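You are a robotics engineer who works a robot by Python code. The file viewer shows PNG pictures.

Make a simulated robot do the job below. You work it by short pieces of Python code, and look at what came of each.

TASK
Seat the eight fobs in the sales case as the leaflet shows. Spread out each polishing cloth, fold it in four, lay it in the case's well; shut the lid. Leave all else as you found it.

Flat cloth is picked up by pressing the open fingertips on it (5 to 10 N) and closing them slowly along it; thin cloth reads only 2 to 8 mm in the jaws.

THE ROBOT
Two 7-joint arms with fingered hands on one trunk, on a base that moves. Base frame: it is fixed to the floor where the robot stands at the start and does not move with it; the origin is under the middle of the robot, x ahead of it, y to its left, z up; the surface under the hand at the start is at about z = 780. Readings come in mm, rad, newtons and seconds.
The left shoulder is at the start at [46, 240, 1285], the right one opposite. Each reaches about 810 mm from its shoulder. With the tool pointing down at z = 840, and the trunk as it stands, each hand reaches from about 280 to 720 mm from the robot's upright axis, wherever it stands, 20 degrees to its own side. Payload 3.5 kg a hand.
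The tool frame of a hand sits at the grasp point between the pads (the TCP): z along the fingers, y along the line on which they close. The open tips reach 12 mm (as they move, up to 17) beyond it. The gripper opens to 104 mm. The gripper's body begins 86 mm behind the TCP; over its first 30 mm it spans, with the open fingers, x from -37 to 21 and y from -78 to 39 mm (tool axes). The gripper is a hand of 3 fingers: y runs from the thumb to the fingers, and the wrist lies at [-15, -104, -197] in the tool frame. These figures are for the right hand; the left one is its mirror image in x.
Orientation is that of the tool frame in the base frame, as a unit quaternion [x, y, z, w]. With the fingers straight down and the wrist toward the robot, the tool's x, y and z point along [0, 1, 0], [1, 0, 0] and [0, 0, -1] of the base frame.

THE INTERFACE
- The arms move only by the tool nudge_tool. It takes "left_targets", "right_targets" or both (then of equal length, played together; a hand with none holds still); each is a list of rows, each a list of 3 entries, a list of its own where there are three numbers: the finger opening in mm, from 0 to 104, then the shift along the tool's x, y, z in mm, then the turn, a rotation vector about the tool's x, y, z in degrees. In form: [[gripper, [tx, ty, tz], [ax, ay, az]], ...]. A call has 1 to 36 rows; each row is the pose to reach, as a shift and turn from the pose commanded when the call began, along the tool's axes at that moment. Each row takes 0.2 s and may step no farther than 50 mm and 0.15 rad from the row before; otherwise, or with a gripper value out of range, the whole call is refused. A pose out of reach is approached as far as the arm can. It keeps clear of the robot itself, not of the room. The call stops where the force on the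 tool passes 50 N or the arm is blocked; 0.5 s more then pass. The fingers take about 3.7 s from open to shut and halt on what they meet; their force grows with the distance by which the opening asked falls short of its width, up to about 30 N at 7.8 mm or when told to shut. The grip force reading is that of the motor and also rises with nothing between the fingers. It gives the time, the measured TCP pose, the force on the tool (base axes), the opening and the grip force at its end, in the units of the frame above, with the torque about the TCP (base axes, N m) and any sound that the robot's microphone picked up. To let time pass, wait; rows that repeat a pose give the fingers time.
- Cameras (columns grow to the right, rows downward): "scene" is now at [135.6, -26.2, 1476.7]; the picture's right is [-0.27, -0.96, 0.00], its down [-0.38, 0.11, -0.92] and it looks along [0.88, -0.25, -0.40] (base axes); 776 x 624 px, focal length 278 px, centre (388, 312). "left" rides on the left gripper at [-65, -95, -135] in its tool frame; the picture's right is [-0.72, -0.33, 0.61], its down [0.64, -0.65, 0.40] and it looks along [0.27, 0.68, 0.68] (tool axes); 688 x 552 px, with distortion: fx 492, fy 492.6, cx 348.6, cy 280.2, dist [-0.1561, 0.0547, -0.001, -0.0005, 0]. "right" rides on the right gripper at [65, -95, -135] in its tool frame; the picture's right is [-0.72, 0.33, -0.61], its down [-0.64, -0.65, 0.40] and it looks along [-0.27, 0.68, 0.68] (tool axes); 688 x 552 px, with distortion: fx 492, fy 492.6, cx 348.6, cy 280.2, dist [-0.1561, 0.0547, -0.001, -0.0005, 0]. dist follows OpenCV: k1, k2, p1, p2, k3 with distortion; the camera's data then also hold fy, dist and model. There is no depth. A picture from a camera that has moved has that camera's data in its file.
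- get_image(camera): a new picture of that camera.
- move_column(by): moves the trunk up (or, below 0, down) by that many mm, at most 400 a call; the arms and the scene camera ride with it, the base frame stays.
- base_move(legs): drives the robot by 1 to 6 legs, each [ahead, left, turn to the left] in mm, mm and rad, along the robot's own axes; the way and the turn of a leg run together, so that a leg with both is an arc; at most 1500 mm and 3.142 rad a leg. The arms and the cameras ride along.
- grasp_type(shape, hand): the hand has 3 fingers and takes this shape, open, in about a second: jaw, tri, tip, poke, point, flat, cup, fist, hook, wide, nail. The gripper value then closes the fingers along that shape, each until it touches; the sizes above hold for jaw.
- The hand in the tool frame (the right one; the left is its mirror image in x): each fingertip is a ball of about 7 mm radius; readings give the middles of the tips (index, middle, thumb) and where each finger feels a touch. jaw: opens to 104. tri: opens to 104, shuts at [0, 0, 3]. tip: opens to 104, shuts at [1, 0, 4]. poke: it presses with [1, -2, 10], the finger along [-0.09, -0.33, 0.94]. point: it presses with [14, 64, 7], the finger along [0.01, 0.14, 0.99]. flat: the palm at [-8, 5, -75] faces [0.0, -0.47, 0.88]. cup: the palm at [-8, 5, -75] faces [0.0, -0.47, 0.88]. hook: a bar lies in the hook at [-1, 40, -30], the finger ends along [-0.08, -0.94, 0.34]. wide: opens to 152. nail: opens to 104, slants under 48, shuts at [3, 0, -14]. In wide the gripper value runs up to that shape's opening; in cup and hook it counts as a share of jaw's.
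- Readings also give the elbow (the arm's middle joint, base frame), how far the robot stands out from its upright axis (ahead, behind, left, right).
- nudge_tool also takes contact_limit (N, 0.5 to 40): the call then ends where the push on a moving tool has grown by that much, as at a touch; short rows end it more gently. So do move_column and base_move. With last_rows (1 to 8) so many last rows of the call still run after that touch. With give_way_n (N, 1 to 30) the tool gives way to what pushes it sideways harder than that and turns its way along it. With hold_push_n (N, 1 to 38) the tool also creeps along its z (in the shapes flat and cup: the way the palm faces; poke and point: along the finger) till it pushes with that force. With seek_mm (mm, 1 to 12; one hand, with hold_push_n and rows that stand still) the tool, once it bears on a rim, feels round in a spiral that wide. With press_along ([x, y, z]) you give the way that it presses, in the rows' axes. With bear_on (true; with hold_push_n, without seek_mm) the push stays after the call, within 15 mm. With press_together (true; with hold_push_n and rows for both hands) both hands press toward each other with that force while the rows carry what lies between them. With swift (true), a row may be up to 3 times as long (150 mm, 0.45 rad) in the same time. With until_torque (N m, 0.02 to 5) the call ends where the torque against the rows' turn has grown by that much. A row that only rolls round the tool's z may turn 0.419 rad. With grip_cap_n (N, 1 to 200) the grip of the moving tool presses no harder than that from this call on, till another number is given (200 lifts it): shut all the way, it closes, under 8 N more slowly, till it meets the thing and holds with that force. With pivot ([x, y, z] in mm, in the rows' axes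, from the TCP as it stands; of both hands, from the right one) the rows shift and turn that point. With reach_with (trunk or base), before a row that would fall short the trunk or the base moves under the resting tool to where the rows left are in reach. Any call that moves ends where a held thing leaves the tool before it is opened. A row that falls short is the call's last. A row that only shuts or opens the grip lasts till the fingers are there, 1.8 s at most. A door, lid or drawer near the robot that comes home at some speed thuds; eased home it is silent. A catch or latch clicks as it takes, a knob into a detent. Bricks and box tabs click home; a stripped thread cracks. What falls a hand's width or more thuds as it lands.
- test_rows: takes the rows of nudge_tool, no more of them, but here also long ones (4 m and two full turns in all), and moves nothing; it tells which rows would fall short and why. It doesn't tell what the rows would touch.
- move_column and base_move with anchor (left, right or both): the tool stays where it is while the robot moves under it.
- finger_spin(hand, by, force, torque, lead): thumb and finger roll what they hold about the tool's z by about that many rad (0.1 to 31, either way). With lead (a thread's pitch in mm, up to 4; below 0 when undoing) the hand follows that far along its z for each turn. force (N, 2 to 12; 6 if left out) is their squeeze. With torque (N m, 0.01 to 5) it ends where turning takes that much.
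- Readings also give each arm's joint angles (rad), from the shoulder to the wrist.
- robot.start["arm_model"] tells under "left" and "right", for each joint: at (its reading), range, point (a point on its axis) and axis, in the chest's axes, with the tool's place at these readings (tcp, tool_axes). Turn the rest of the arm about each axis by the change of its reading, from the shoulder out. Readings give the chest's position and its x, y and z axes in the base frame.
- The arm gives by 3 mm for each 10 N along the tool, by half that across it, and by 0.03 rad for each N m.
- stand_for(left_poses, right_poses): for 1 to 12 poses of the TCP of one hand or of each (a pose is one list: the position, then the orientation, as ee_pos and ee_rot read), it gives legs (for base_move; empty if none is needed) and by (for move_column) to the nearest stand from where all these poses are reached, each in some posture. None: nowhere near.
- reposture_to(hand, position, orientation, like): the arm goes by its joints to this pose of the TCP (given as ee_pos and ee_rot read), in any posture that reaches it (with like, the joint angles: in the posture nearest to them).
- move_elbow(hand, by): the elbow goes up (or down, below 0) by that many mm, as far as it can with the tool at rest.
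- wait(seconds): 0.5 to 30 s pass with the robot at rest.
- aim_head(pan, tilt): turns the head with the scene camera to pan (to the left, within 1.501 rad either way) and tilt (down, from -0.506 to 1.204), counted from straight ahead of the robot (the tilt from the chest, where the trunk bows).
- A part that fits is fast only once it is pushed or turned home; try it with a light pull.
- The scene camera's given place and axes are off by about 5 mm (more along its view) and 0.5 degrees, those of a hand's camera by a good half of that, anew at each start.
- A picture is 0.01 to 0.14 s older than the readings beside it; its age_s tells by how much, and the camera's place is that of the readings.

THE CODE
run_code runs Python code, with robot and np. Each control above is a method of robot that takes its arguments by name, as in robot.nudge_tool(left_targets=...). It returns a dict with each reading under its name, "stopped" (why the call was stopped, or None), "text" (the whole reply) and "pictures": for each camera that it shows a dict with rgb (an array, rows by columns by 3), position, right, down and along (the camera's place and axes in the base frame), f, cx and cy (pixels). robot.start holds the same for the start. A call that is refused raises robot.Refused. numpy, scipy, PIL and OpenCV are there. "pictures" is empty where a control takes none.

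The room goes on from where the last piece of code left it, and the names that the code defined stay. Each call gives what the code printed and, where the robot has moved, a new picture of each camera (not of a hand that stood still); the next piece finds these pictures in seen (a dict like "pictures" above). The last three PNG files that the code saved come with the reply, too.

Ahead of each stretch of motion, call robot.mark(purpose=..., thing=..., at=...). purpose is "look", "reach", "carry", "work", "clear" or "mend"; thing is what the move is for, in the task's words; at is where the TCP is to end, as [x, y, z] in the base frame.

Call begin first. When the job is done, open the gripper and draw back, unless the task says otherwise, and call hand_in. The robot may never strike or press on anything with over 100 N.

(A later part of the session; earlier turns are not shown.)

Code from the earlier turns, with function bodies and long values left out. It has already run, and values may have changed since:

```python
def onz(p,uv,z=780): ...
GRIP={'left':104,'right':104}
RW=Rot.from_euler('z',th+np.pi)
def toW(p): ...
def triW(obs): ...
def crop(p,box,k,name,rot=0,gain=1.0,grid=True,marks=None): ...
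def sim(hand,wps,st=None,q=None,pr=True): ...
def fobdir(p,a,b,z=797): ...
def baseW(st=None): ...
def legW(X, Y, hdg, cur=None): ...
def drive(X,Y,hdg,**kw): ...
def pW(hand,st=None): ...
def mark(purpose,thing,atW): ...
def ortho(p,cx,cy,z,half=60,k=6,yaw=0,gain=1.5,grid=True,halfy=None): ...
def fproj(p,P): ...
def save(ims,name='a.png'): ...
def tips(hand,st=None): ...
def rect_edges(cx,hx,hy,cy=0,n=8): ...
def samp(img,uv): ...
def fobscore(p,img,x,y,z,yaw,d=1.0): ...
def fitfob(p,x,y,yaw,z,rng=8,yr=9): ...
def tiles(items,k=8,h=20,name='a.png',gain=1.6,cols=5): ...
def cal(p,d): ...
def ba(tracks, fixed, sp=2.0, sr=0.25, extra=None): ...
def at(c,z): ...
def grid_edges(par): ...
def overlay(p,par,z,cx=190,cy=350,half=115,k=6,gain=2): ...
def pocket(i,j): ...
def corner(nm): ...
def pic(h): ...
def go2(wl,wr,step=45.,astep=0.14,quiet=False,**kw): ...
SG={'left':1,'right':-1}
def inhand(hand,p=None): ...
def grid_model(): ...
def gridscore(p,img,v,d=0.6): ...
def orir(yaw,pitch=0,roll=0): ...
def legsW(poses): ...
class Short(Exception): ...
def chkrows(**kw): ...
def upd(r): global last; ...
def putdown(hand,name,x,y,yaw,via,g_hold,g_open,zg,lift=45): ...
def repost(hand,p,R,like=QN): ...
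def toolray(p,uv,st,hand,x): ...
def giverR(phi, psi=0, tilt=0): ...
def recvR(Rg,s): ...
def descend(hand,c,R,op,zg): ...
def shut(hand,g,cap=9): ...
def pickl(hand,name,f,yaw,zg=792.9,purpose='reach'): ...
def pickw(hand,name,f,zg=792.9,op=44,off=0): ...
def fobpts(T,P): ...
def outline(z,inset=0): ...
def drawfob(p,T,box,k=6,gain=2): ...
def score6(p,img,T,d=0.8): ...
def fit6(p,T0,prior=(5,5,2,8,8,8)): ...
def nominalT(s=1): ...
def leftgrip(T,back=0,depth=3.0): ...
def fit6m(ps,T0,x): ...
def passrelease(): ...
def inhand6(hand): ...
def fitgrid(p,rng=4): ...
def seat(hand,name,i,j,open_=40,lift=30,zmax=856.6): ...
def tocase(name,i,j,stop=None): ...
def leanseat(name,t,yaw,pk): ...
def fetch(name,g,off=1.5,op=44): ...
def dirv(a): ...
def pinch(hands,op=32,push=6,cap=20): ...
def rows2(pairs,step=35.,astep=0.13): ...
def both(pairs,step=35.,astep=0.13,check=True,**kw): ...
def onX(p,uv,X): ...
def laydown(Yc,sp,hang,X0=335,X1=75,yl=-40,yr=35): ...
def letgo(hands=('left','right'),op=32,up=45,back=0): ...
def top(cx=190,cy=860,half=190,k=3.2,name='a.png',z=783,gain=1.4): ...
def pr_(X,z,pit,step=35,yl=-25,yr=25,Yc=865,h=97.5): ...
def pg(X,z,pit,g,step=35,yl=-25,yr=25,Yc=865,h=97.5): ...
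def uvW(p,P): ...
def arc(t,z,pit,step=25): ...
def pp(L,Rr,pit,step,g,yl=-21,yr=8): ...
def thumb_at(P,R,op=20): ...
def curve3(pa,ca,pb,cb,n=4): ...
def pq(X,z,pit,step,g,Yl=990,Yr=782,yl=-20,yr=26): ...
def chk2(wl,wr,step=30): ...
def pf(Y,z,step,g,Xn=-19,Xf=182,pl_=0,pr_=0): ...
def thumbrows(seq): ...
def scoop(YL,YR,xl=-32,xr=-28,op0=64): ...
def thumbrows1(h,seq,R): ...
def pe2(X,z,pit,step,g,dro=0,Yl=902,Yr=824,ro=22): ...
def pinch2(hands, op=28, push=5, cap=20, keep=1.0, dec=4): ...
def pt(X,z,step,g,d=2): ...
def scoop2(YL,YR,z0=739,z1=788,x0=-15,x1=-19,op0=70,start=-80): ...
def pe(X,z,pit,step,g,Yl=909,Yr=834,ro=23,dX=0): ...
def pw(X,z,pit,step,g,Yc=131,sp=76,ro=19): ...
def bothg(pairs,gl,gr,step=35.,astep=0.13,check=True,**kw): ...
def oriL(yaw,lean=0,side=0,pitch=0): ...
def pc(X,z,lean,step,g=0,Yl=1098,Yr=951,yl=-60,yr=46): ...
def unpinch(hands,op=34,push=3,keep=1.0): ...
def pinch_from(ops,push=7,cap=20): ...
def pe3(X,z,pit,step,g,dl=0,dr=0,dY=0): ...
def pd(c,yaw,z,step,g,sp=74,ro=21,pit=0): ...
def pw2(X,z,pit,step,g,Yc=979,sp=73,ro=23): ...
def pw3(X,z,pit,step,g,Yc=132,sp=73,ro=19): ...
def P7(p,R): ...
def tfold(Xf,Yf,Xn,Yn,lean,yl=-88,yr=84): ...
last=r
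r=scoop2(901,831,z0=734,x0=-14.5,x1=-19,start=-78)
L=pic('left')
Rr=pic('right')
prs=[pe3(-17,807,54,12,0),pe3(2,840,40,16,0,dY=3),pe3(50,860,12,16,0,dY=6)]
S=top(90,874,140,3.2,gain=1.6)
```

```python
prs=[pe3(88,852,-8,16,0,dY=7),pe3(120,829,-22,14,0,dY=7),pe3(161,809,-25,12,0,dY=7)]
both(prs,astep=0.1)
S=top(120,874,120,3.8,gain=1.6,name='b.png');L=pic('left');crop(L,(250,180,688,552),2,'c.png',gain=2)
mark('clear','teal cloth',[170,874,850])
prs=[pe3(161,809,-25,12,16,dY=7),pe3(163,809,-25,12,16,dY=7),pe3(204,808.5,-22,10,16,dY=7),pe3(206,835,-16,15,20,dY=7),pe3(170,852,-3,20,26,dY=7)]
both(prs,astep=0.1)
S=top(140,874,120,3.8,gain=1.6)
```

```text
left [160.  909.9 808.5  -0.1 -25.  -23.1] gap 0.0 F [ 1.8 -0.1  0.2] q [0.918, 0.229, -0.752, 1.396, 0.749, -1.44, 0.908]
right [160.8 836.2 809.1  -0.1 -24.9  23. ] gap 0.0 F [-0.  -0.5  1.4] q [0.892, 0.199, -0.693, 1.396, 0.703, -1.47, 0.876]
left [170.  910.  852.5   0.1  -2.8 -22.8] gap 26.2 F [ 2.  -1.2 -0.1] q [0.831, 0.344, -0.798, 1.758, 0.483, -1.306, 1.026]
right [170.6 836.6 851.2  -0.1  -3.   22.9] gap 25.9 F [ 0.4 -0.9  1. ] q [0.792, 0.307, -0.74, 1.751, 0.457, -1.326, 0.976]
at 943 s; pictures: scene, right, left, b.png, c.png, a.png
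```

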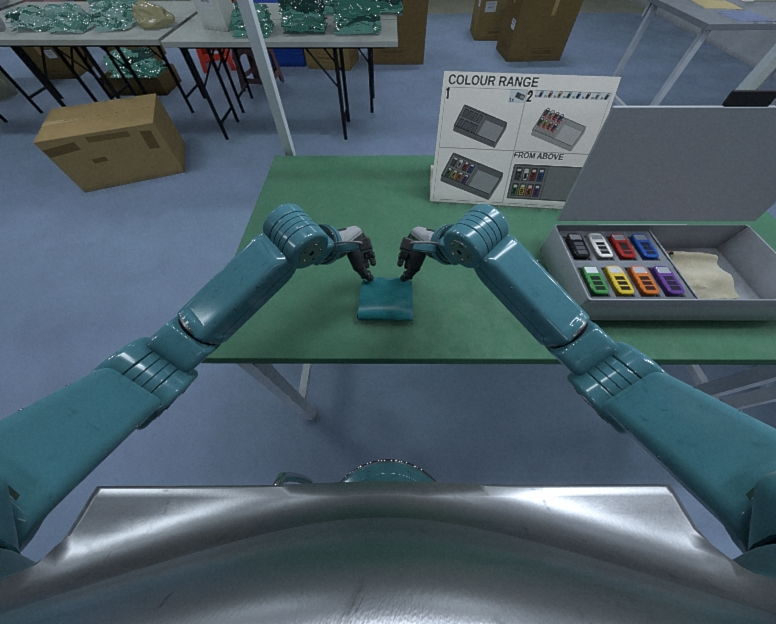

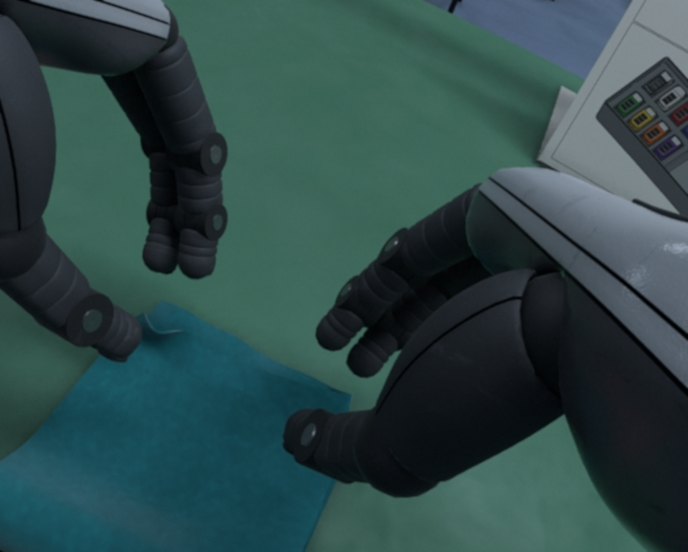

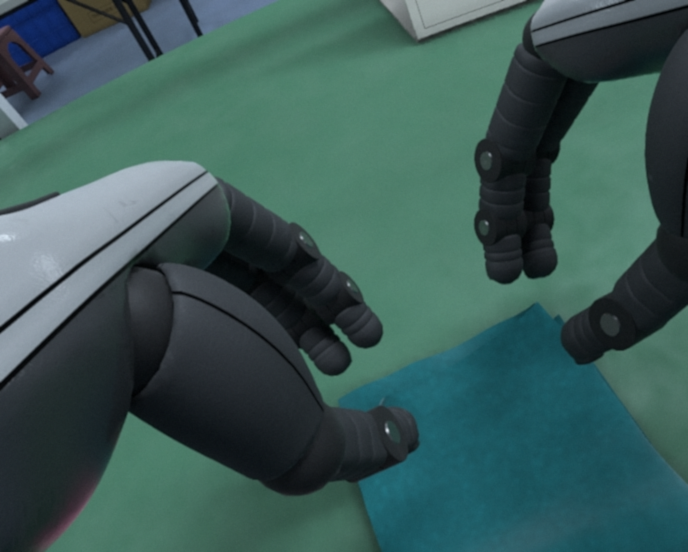

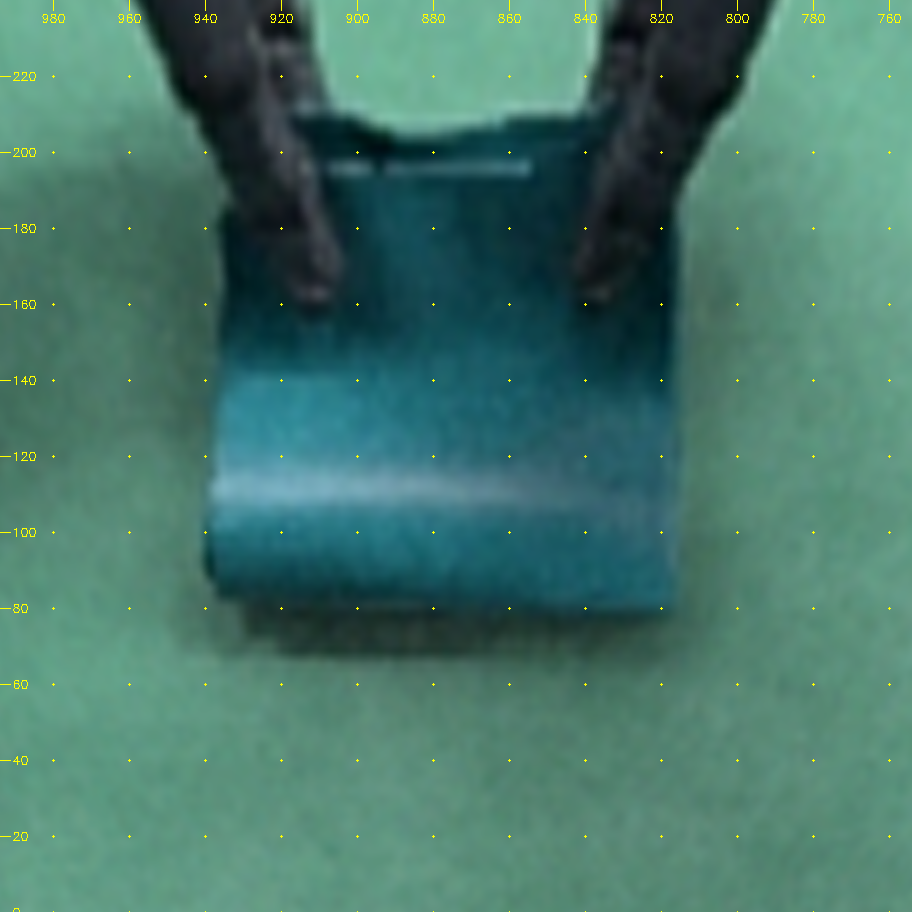

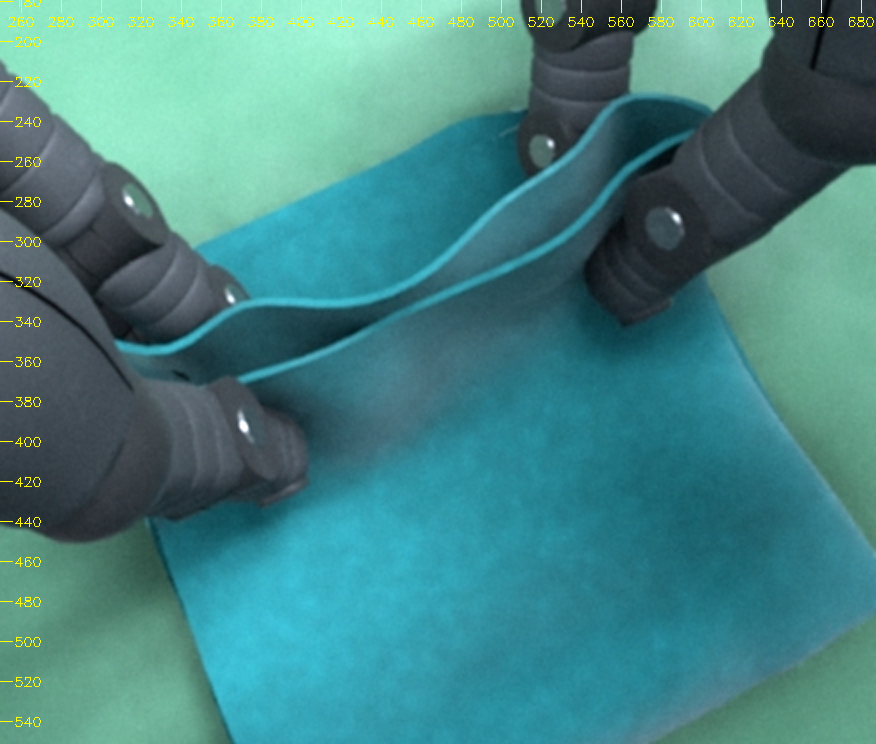

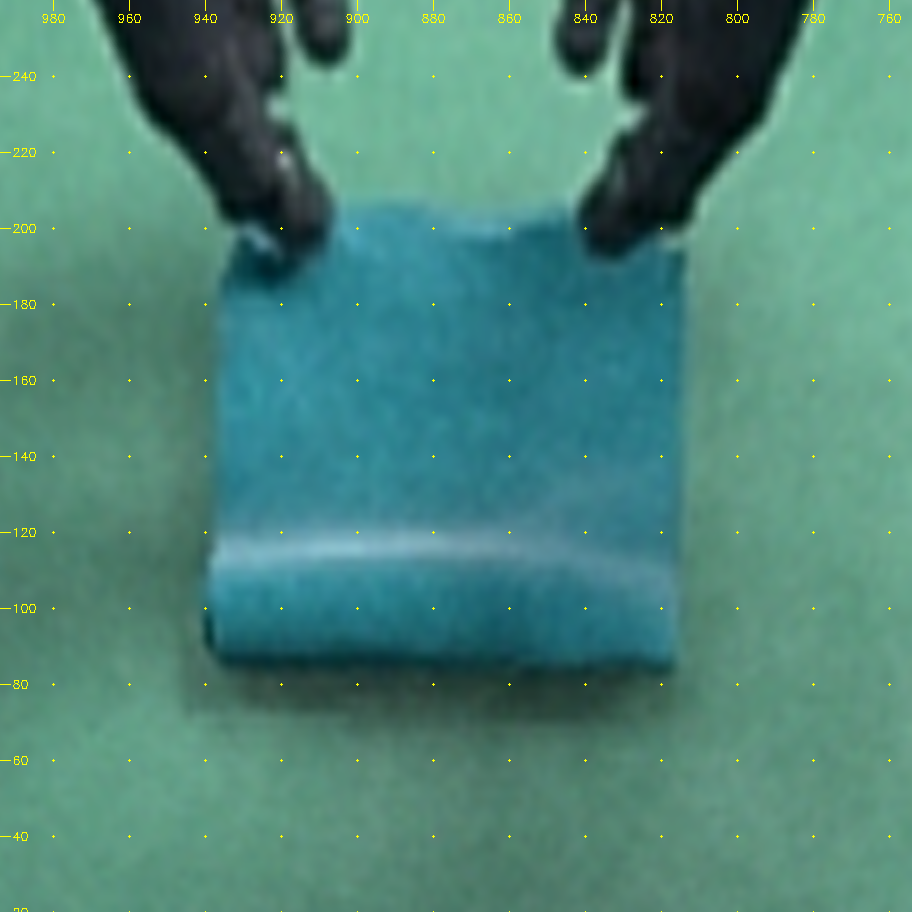

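```python
mark('reach','folded teal cloth',[154,876,803])
both([pd((156,876),0,825,18,26),pd((154,876),0,803,8,26)])
mark('carry','folded teal cloth',[40,876,801])
s0=pd((154,876),0,803,8,26)
r=rows2([s0,s0,s0,s0,pd((140,876),0,803,7,26),pd((75,876),0,803,12,26)],astep=0.06)
upd(robot.nudge_tool(left_targets=r['left'],right_targets=r['right'],hold_push_n=2.5))
for h in SG: print(h,pW(h),RW.inv().apply(last[h+'_wrist_force']))
S=top(70,876,120,3.8,gain=1.6)
```

```text
left [153.9 913.2 802.7   0.2  -0.2 -21.1] gap 26.2 F [ 1.3 -0.6 -0.4] q [0.714, 0.365, -0.843, 1.761, 0.347, -1.189, 1.045]
right [153.7 839.  803.    0.3  -0.4  21.1] gap 25.9 F [-0.5 -0.8  1.3] q [0.684, 0.319, -0.794, 1.752, 0.328, -1.21, 0.988]
left [ 75.9 910.8 799.3  -0.3  -0.  -21.2] [ 2.9 -0.5  2.7]
right [ 74.6 840.5 800.5  -0.2   0.1  20.7] [ 0.1 -1.2  1.7]
at 947 s; pictures: scene, right, left, a.png
```

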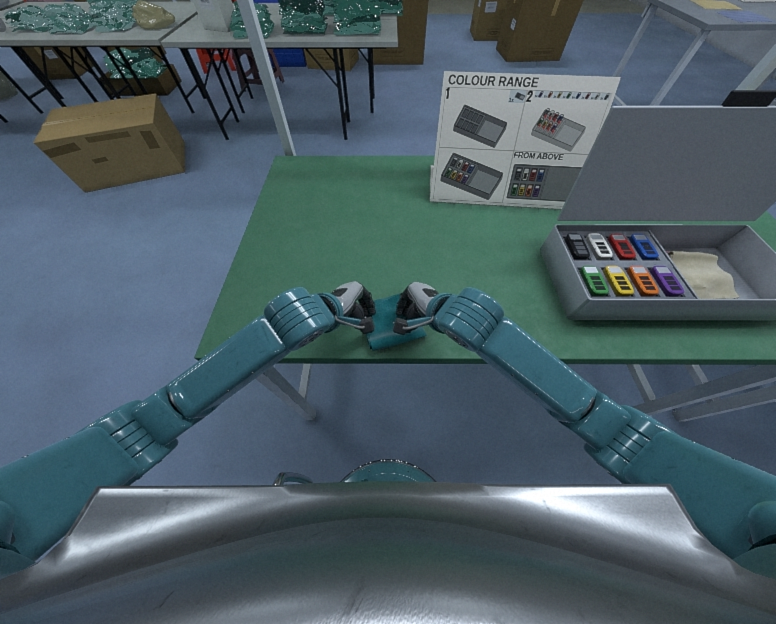

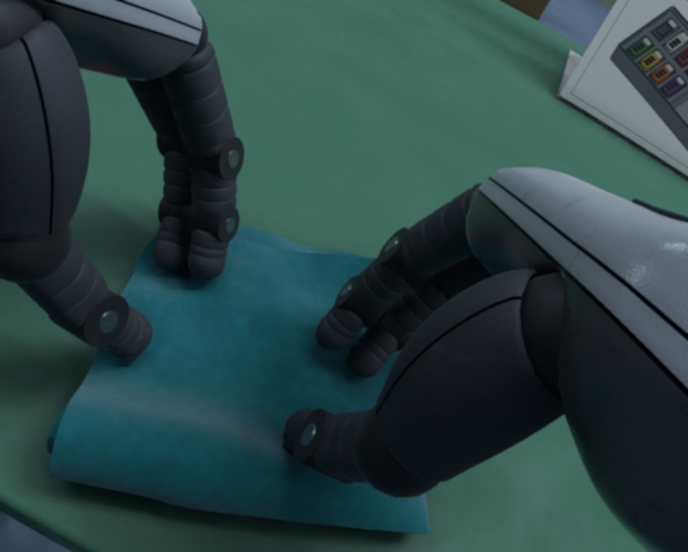

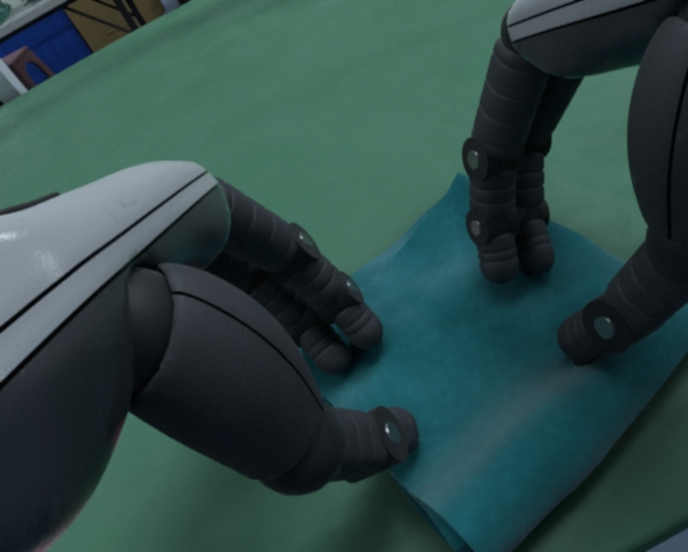

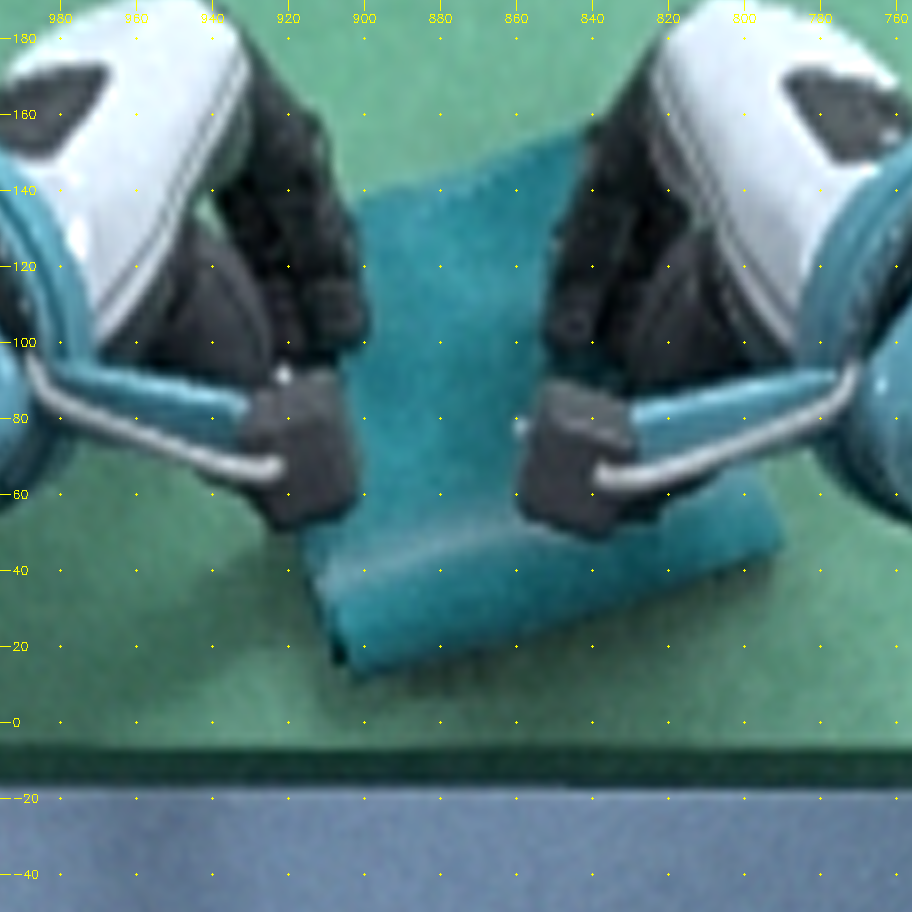

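```python
def pd2(c,yaw,zl,zr,step,g,sp=70.3,ro=21,pit=0):
    w=list(pd(c,yaw,0,step,g,sp,ro,pit));w[0][2]=zl;w[2][2]=zr;return tuple(w)
both([pd2((75,876),0,798.5,798,2,26),pd2((75,876),0,798.5,798,2,26),pd2((52,880),-18,798.5,798,6,26,pit=-2)],astep=0.05)
S=top(70,876,120,3.8,gain=1.6)
```

```text
left [ 63.  913.5 799.7 -17.5  -1.8 -20.7] gap 26.2 F [2.3 0.4 4.8] q [0.627, 0.531, -0.892, 2.009, 0.536, -1.159, 0.855]
right [ 41.7 845.8 799.4 -18.   -1.6  21.2] gap 26.9 F [ 1.2 -0.9  5.5] q [0.367, 0.248, -0.864, 2.129, -0.162, -1.55, 1.337]
at 950 s; pictures: scene, right, left, a.png
```

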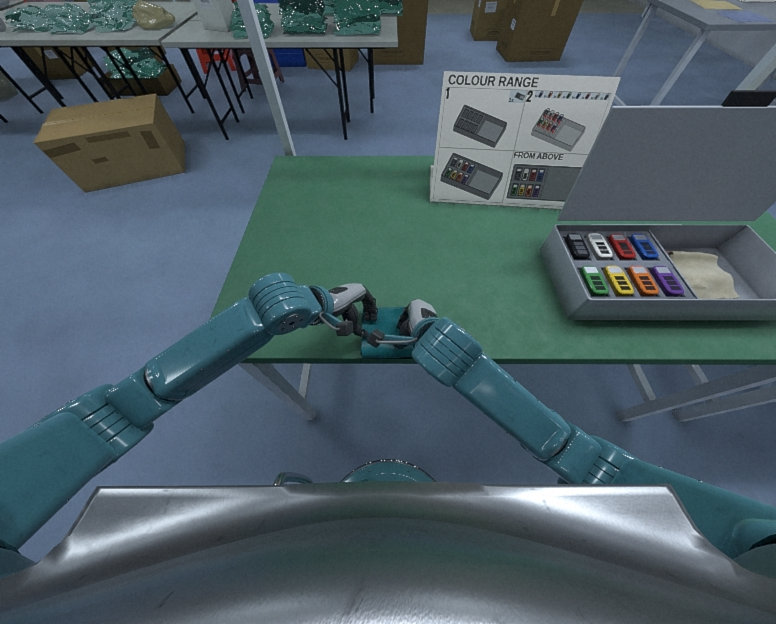

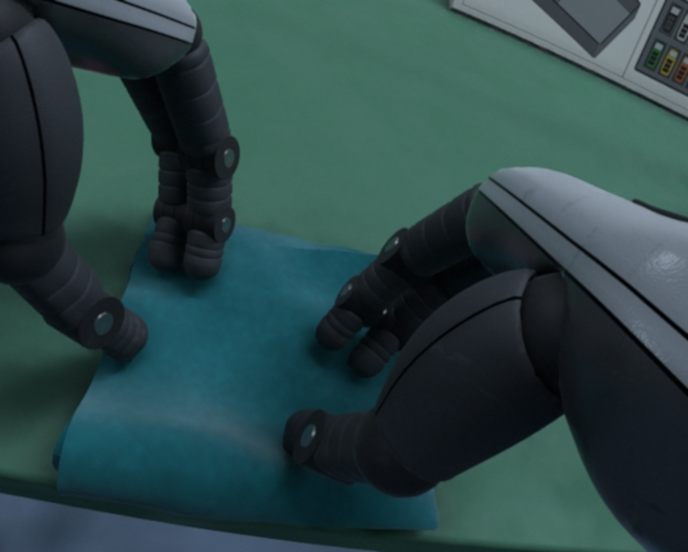

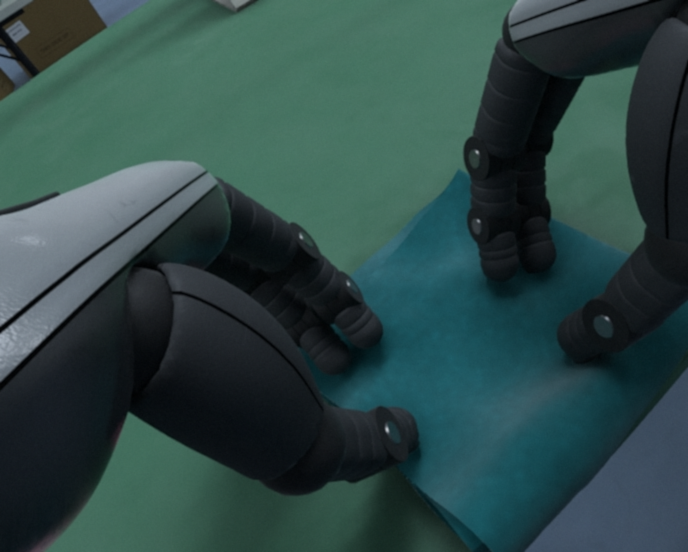

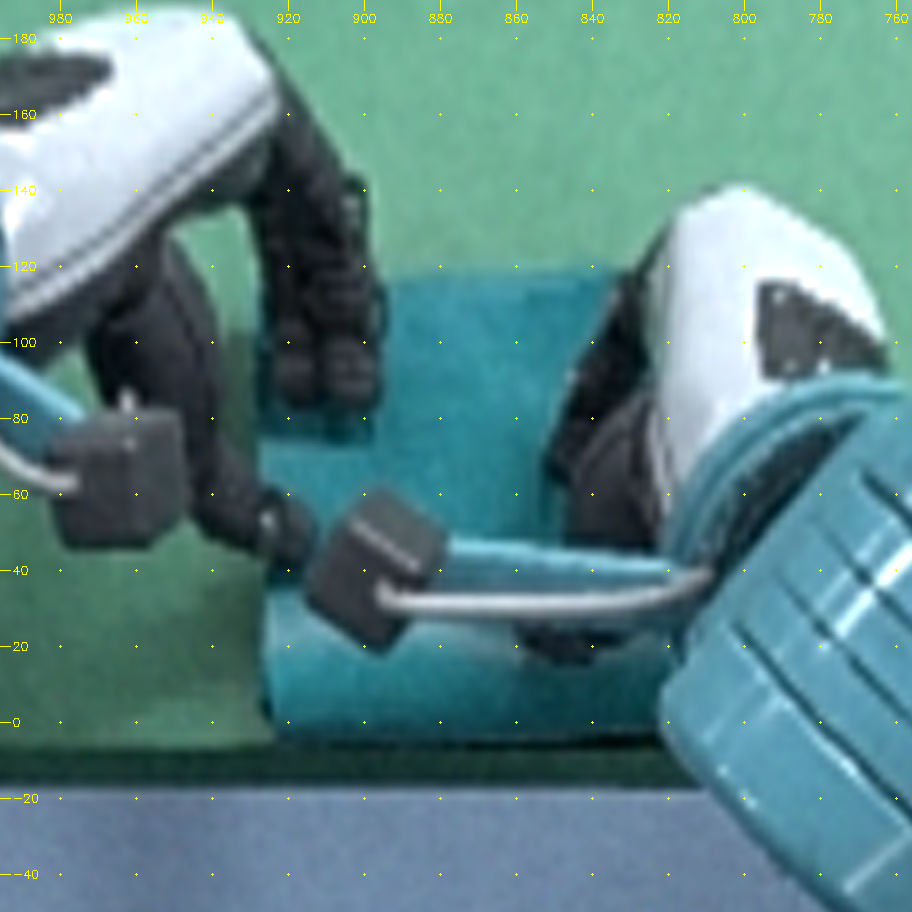

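```python
both([pd2((26,880),-18,799,798.7,7,26,pit=-3)],astep=0.05)
mark('clear','folded teal cloth',[42,866,860])
both([pd2((26,880),-18,822,822,10,26,pit=-3),pe(42,862,16,22,50,903,829)])
drive(-516,866,0)
S=top(20,866,120,3.8,gain=1.6)
```

```text
left [ 37.3 913.1 799.8 -18.5  -2.9 -20.9] gap 26.9 F [2.7 0.  6.2] q [0.59, 0.553, -0.901, 2.082, 0.524, -1.194, 0.878]
right [ 15.3 847.1 799.9 -18.1  -3.   21.2] gap 26.6 F [ 1.4 -1.1  5.5] q [0.326, 0.262, -0.897, 2.196, -0.182, -1.595, 1.365]
left [ 41.  903.6 858.6   0.3  15.7 -23.2] gap 49.7 F [ 1.8 -1.3 -0.8] q [0.403, 0.468, -0.925, 2.332, -0.147, -1.29, 1.201]
right [ 41.6 829.2 859.   -0.1  15.7  22.9] gap 49.3 F [-0.  -1.5  1.1] q [0.391, 0.515, -0.895, 2.353, -0.113, -1.269, 1.196]
t 954.5 stopped None | base [1822.9, -370.5, -2.858] chest [1767.6, -386.1, 1167.1]
base W [-512.1  867.2   -0.1]
at 955 s; pictures: scene, right, left, a.png
```

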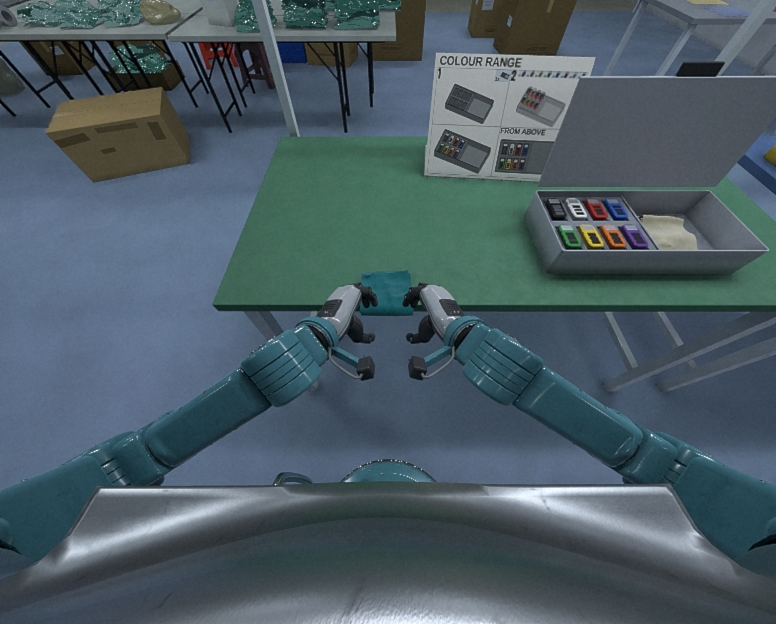

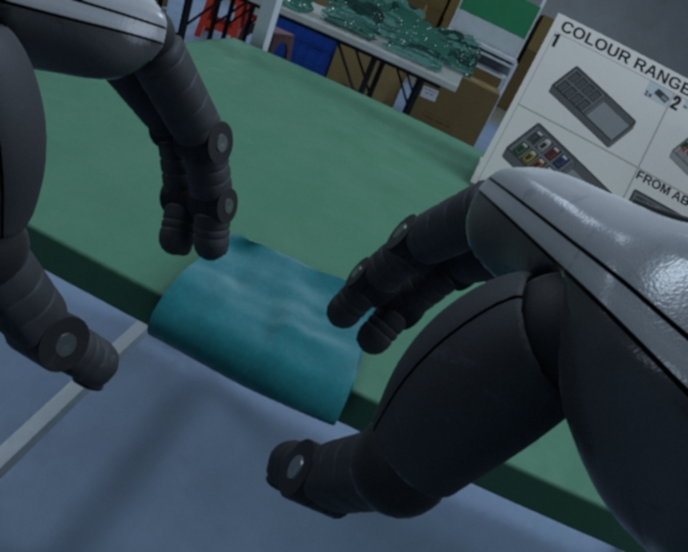

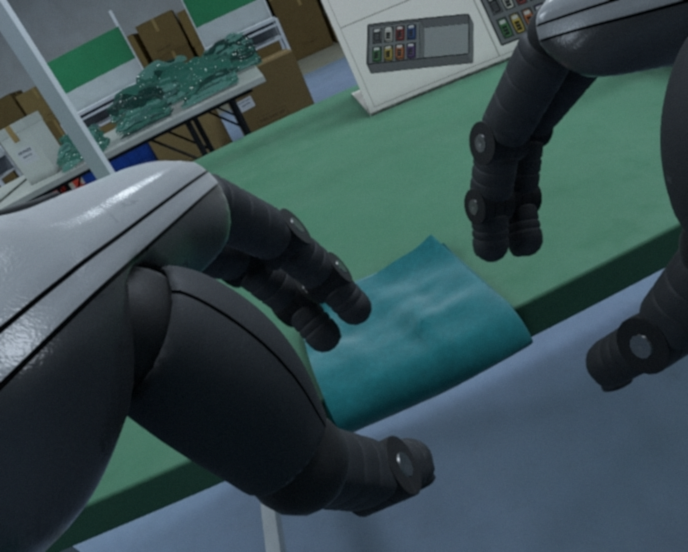

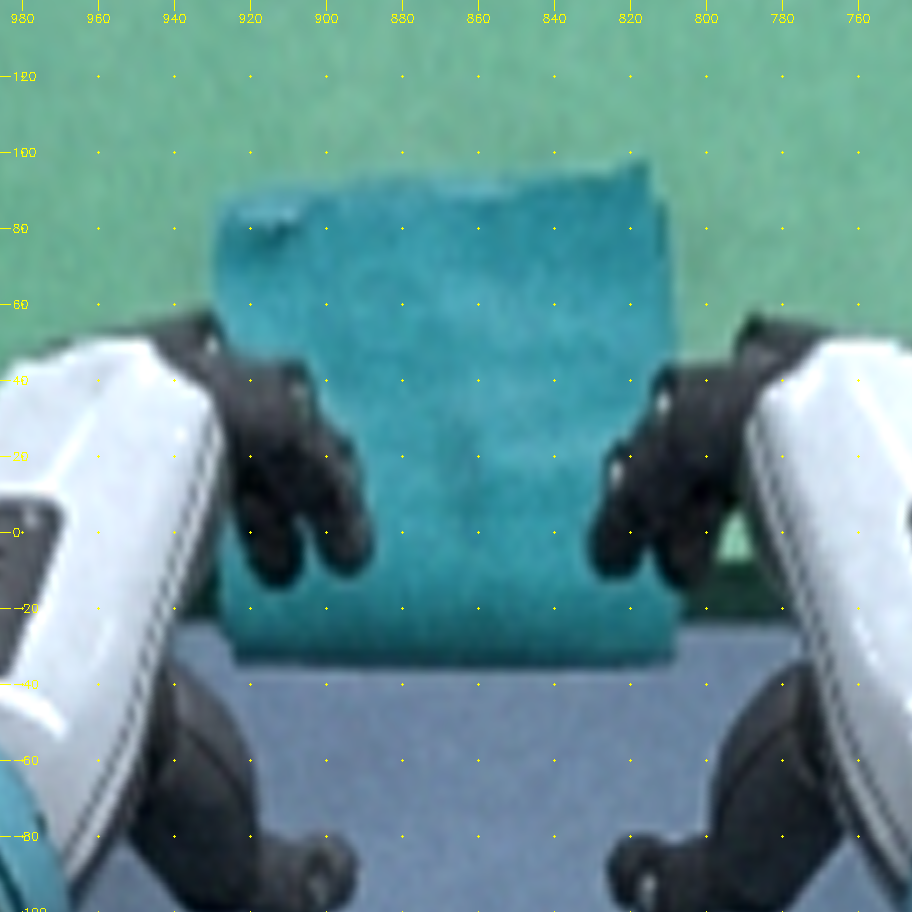

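```python
mark('reach','folded teal cloth',[-16,867,796])
both([pe(-82,830,38,22,66,903,830),pe(-76,790,56,22,70,903,830)],astep=0.1)
L=pic('left');Rr=pic('right')
crop(L,(250,200,620,500),2,'a.png',gain=2.2);crop(Rr,(70,200,440,500),2,'b.png',gain=2.2)
```

```text
left [-75.2 903.  789.6  -0.1  55.8 -22.9] gap 68.6 F [ 0.4 -1.  -0.6] q [0.112, 0.44, -0.969, 1.78, -1.721, -0.712, 2.183]
right [-76.  829.5 789.8  -0.1  55.8  22.9] gap 67.9 F [-1.3 -1.7  1.7] q [0.093, 0.431, -0.946, 1.784, -1.735, -0.696, 2.18]
at 957 s; pictures: scene, right, left, a.png, b.png
```

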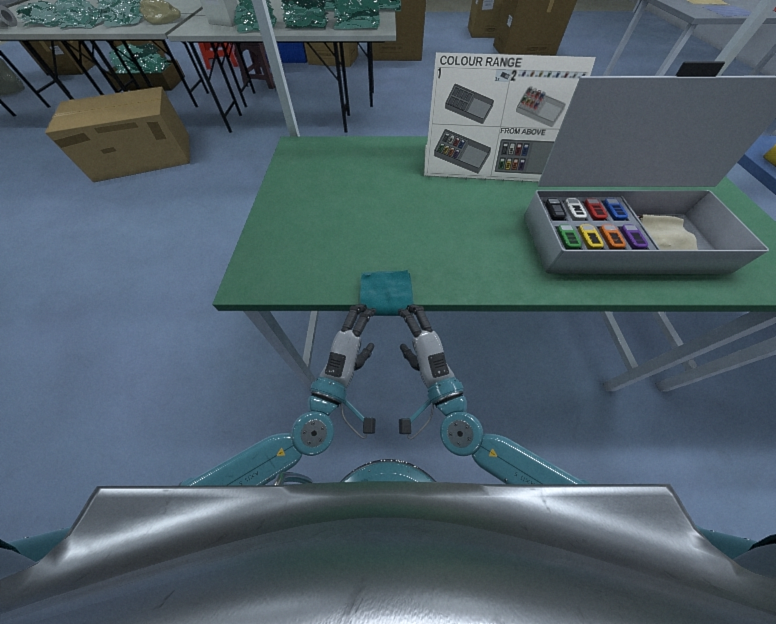

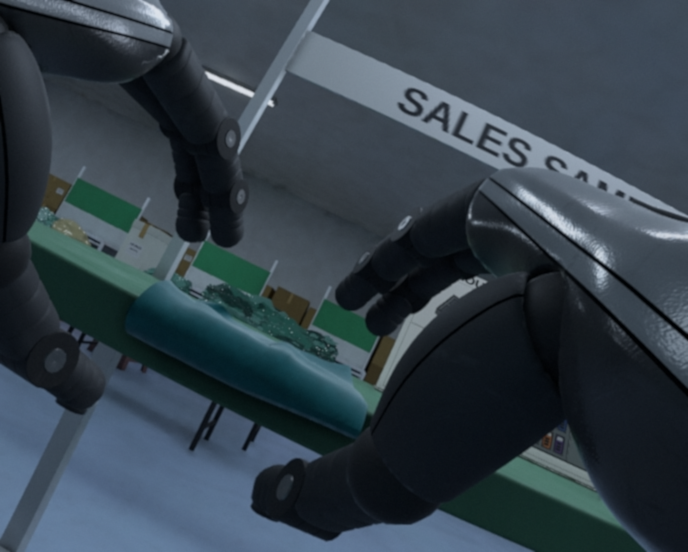

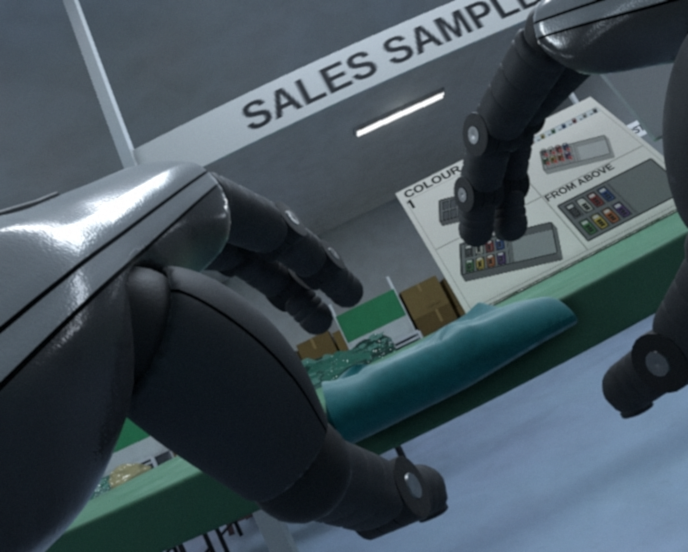

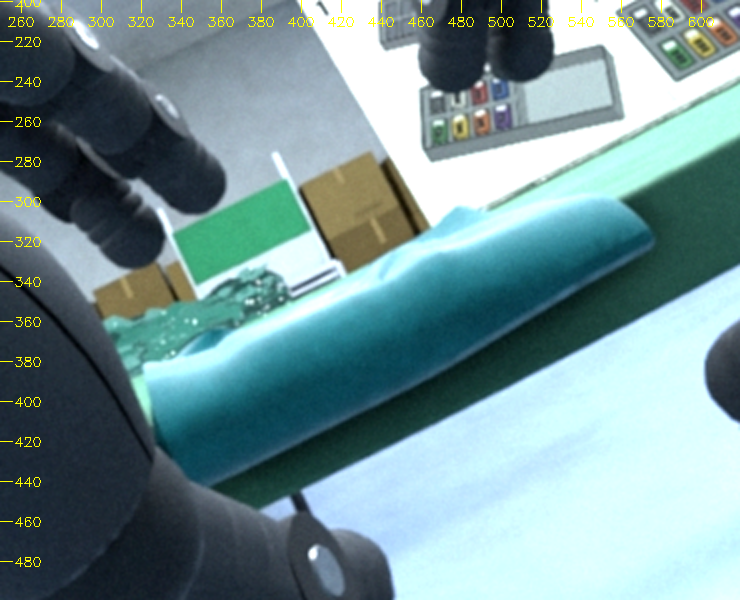

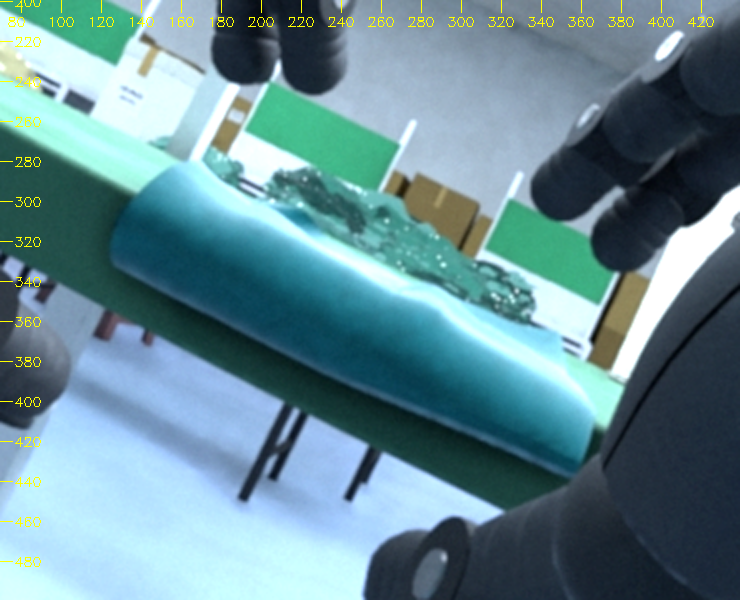

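```python
r=scoop2(902,832,z0=740,x0=-14.5,x1=-16,start=-78)
print(len(r['left']),chkrows(left_targets=r['left'],right_targets=r['right']))
upd(robot.nudge_tool(left_targets=r['left'],right_targets=r['right'],grip_cap_n=20));GRIP['left']=GRIP['right']=0
for h in SG: print(h,pW(h),last[h+'_finger_gap'],last[h+'_grasp_force'],last[h+'_wrist_force'])
L=pic('left');Rr=pic('right');S=top(20,866,120,3.6,name='c.png',gain=1.6)
crop(L,(250,200,620,500),2,'a.png',gain=2.4);crop(Rr,(70,200,440,500),2,'b.png',gain=2.4)
```

```text
21 ['every row is in reach']
left [-14.  902.9 797.4  -0.2  56.4 -22.9] 0.0 19.8 [-1.2, 2.2, -0.3]
right [-13.8 831.7 796.8  -0.   56.3  22.8] 0.0 20.3 [-0.3, 1.3, 1.7]
at 962 s; pictures: scene, right, left, c.png, a.png, b.png
```

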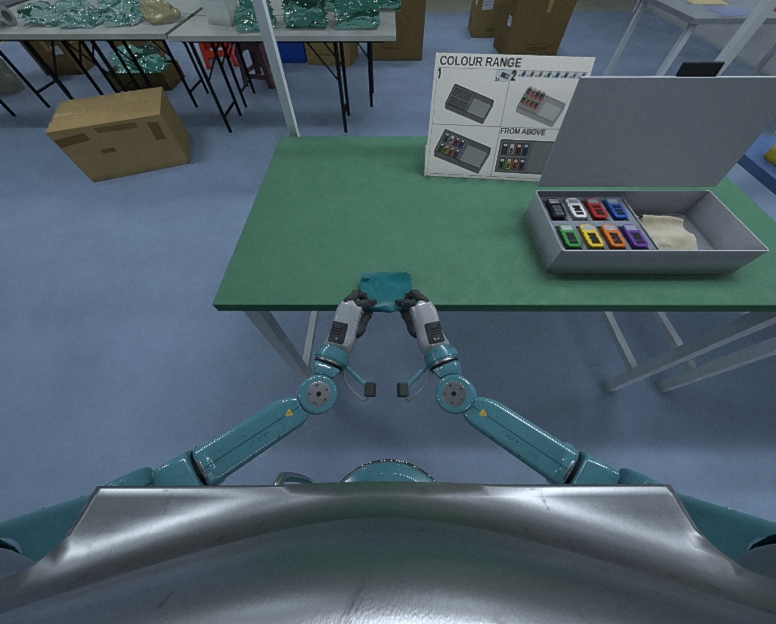

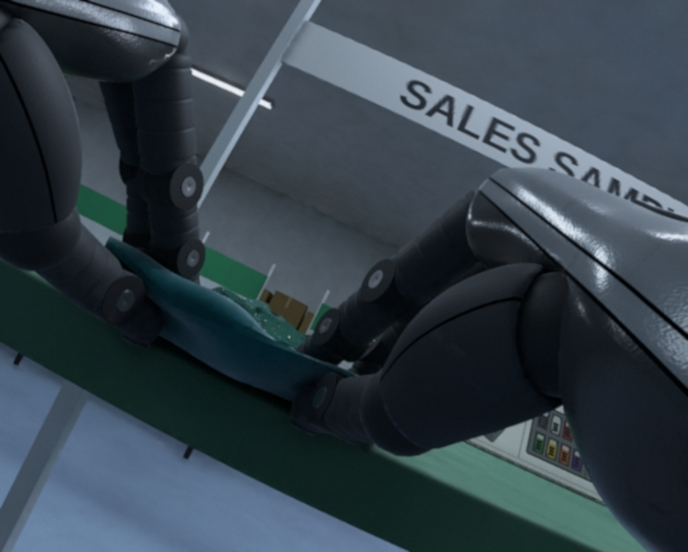

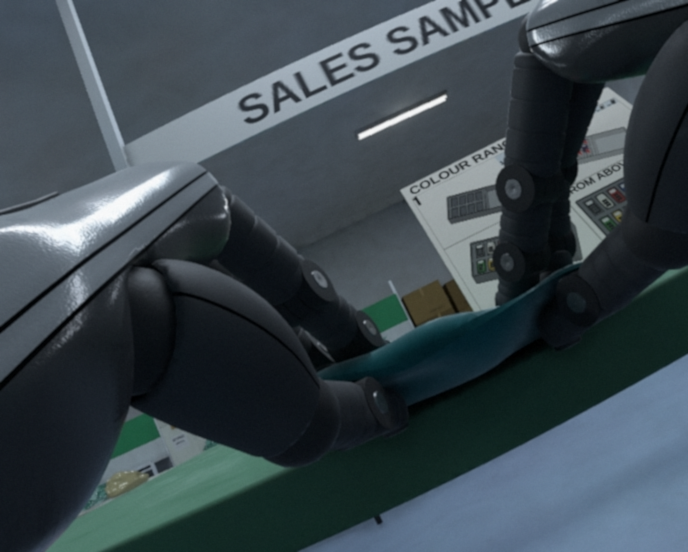

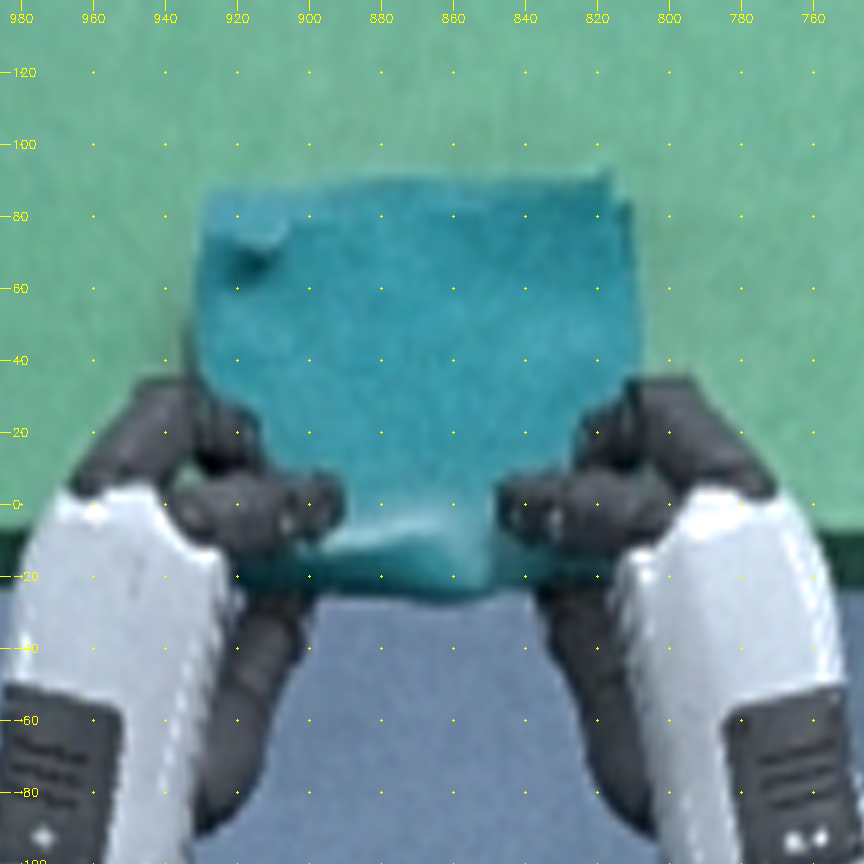

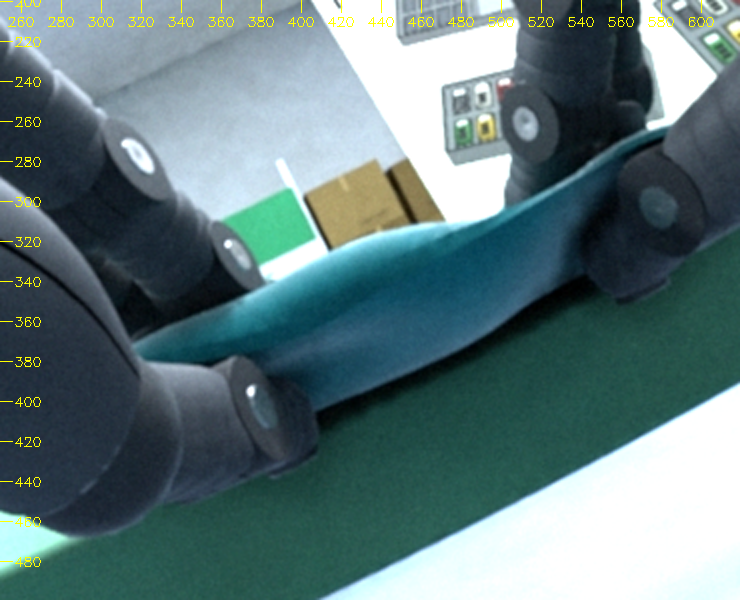

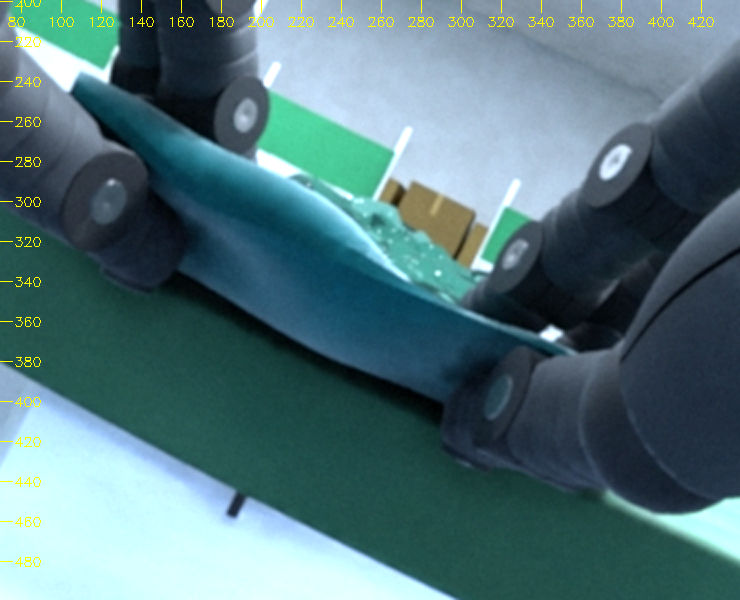

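```python
mark('carry','folded teal cloth',[45,131,1000])
def pw2(X,z,pit,step,g,Yc=867.3,sp=71,ro=23): return pw(X,z,pit,step,g,Yc,sp,ro)
both([pw2(-11,812,52,10,0),pw2(5,870,36,16,0),pw2(-20,940,22,20,0,ro=21),pw2(-80,1000,12,22,0,ro=19.5)],astep=0.1)
L=pic('left');crop(L,(250,200,688,552),2,'a.png',gain=2)
Rr=pic('right');crop(Rr,(0,200,438,552),2,'b.png',gain=2)
```

```text
left [-80.  903.2 999.3   0.3  11.8 -19.8] gap 0.0 F [ 1.1 -3.4 -0.9] q [0.834, 0.271, -0.766, 2.461, 0.244, -1.915, 1.131]
right [-80.3 831.3 999.4   0.3  12.1  19.7] gap 0.0 F [-0.3  1.5  1. ] q [0.833, 0.272, -0.77, 2.463, 0.243, -1.906, 1.124]
at 966 s; pictures: scene, right, left, a.png, b.png
```

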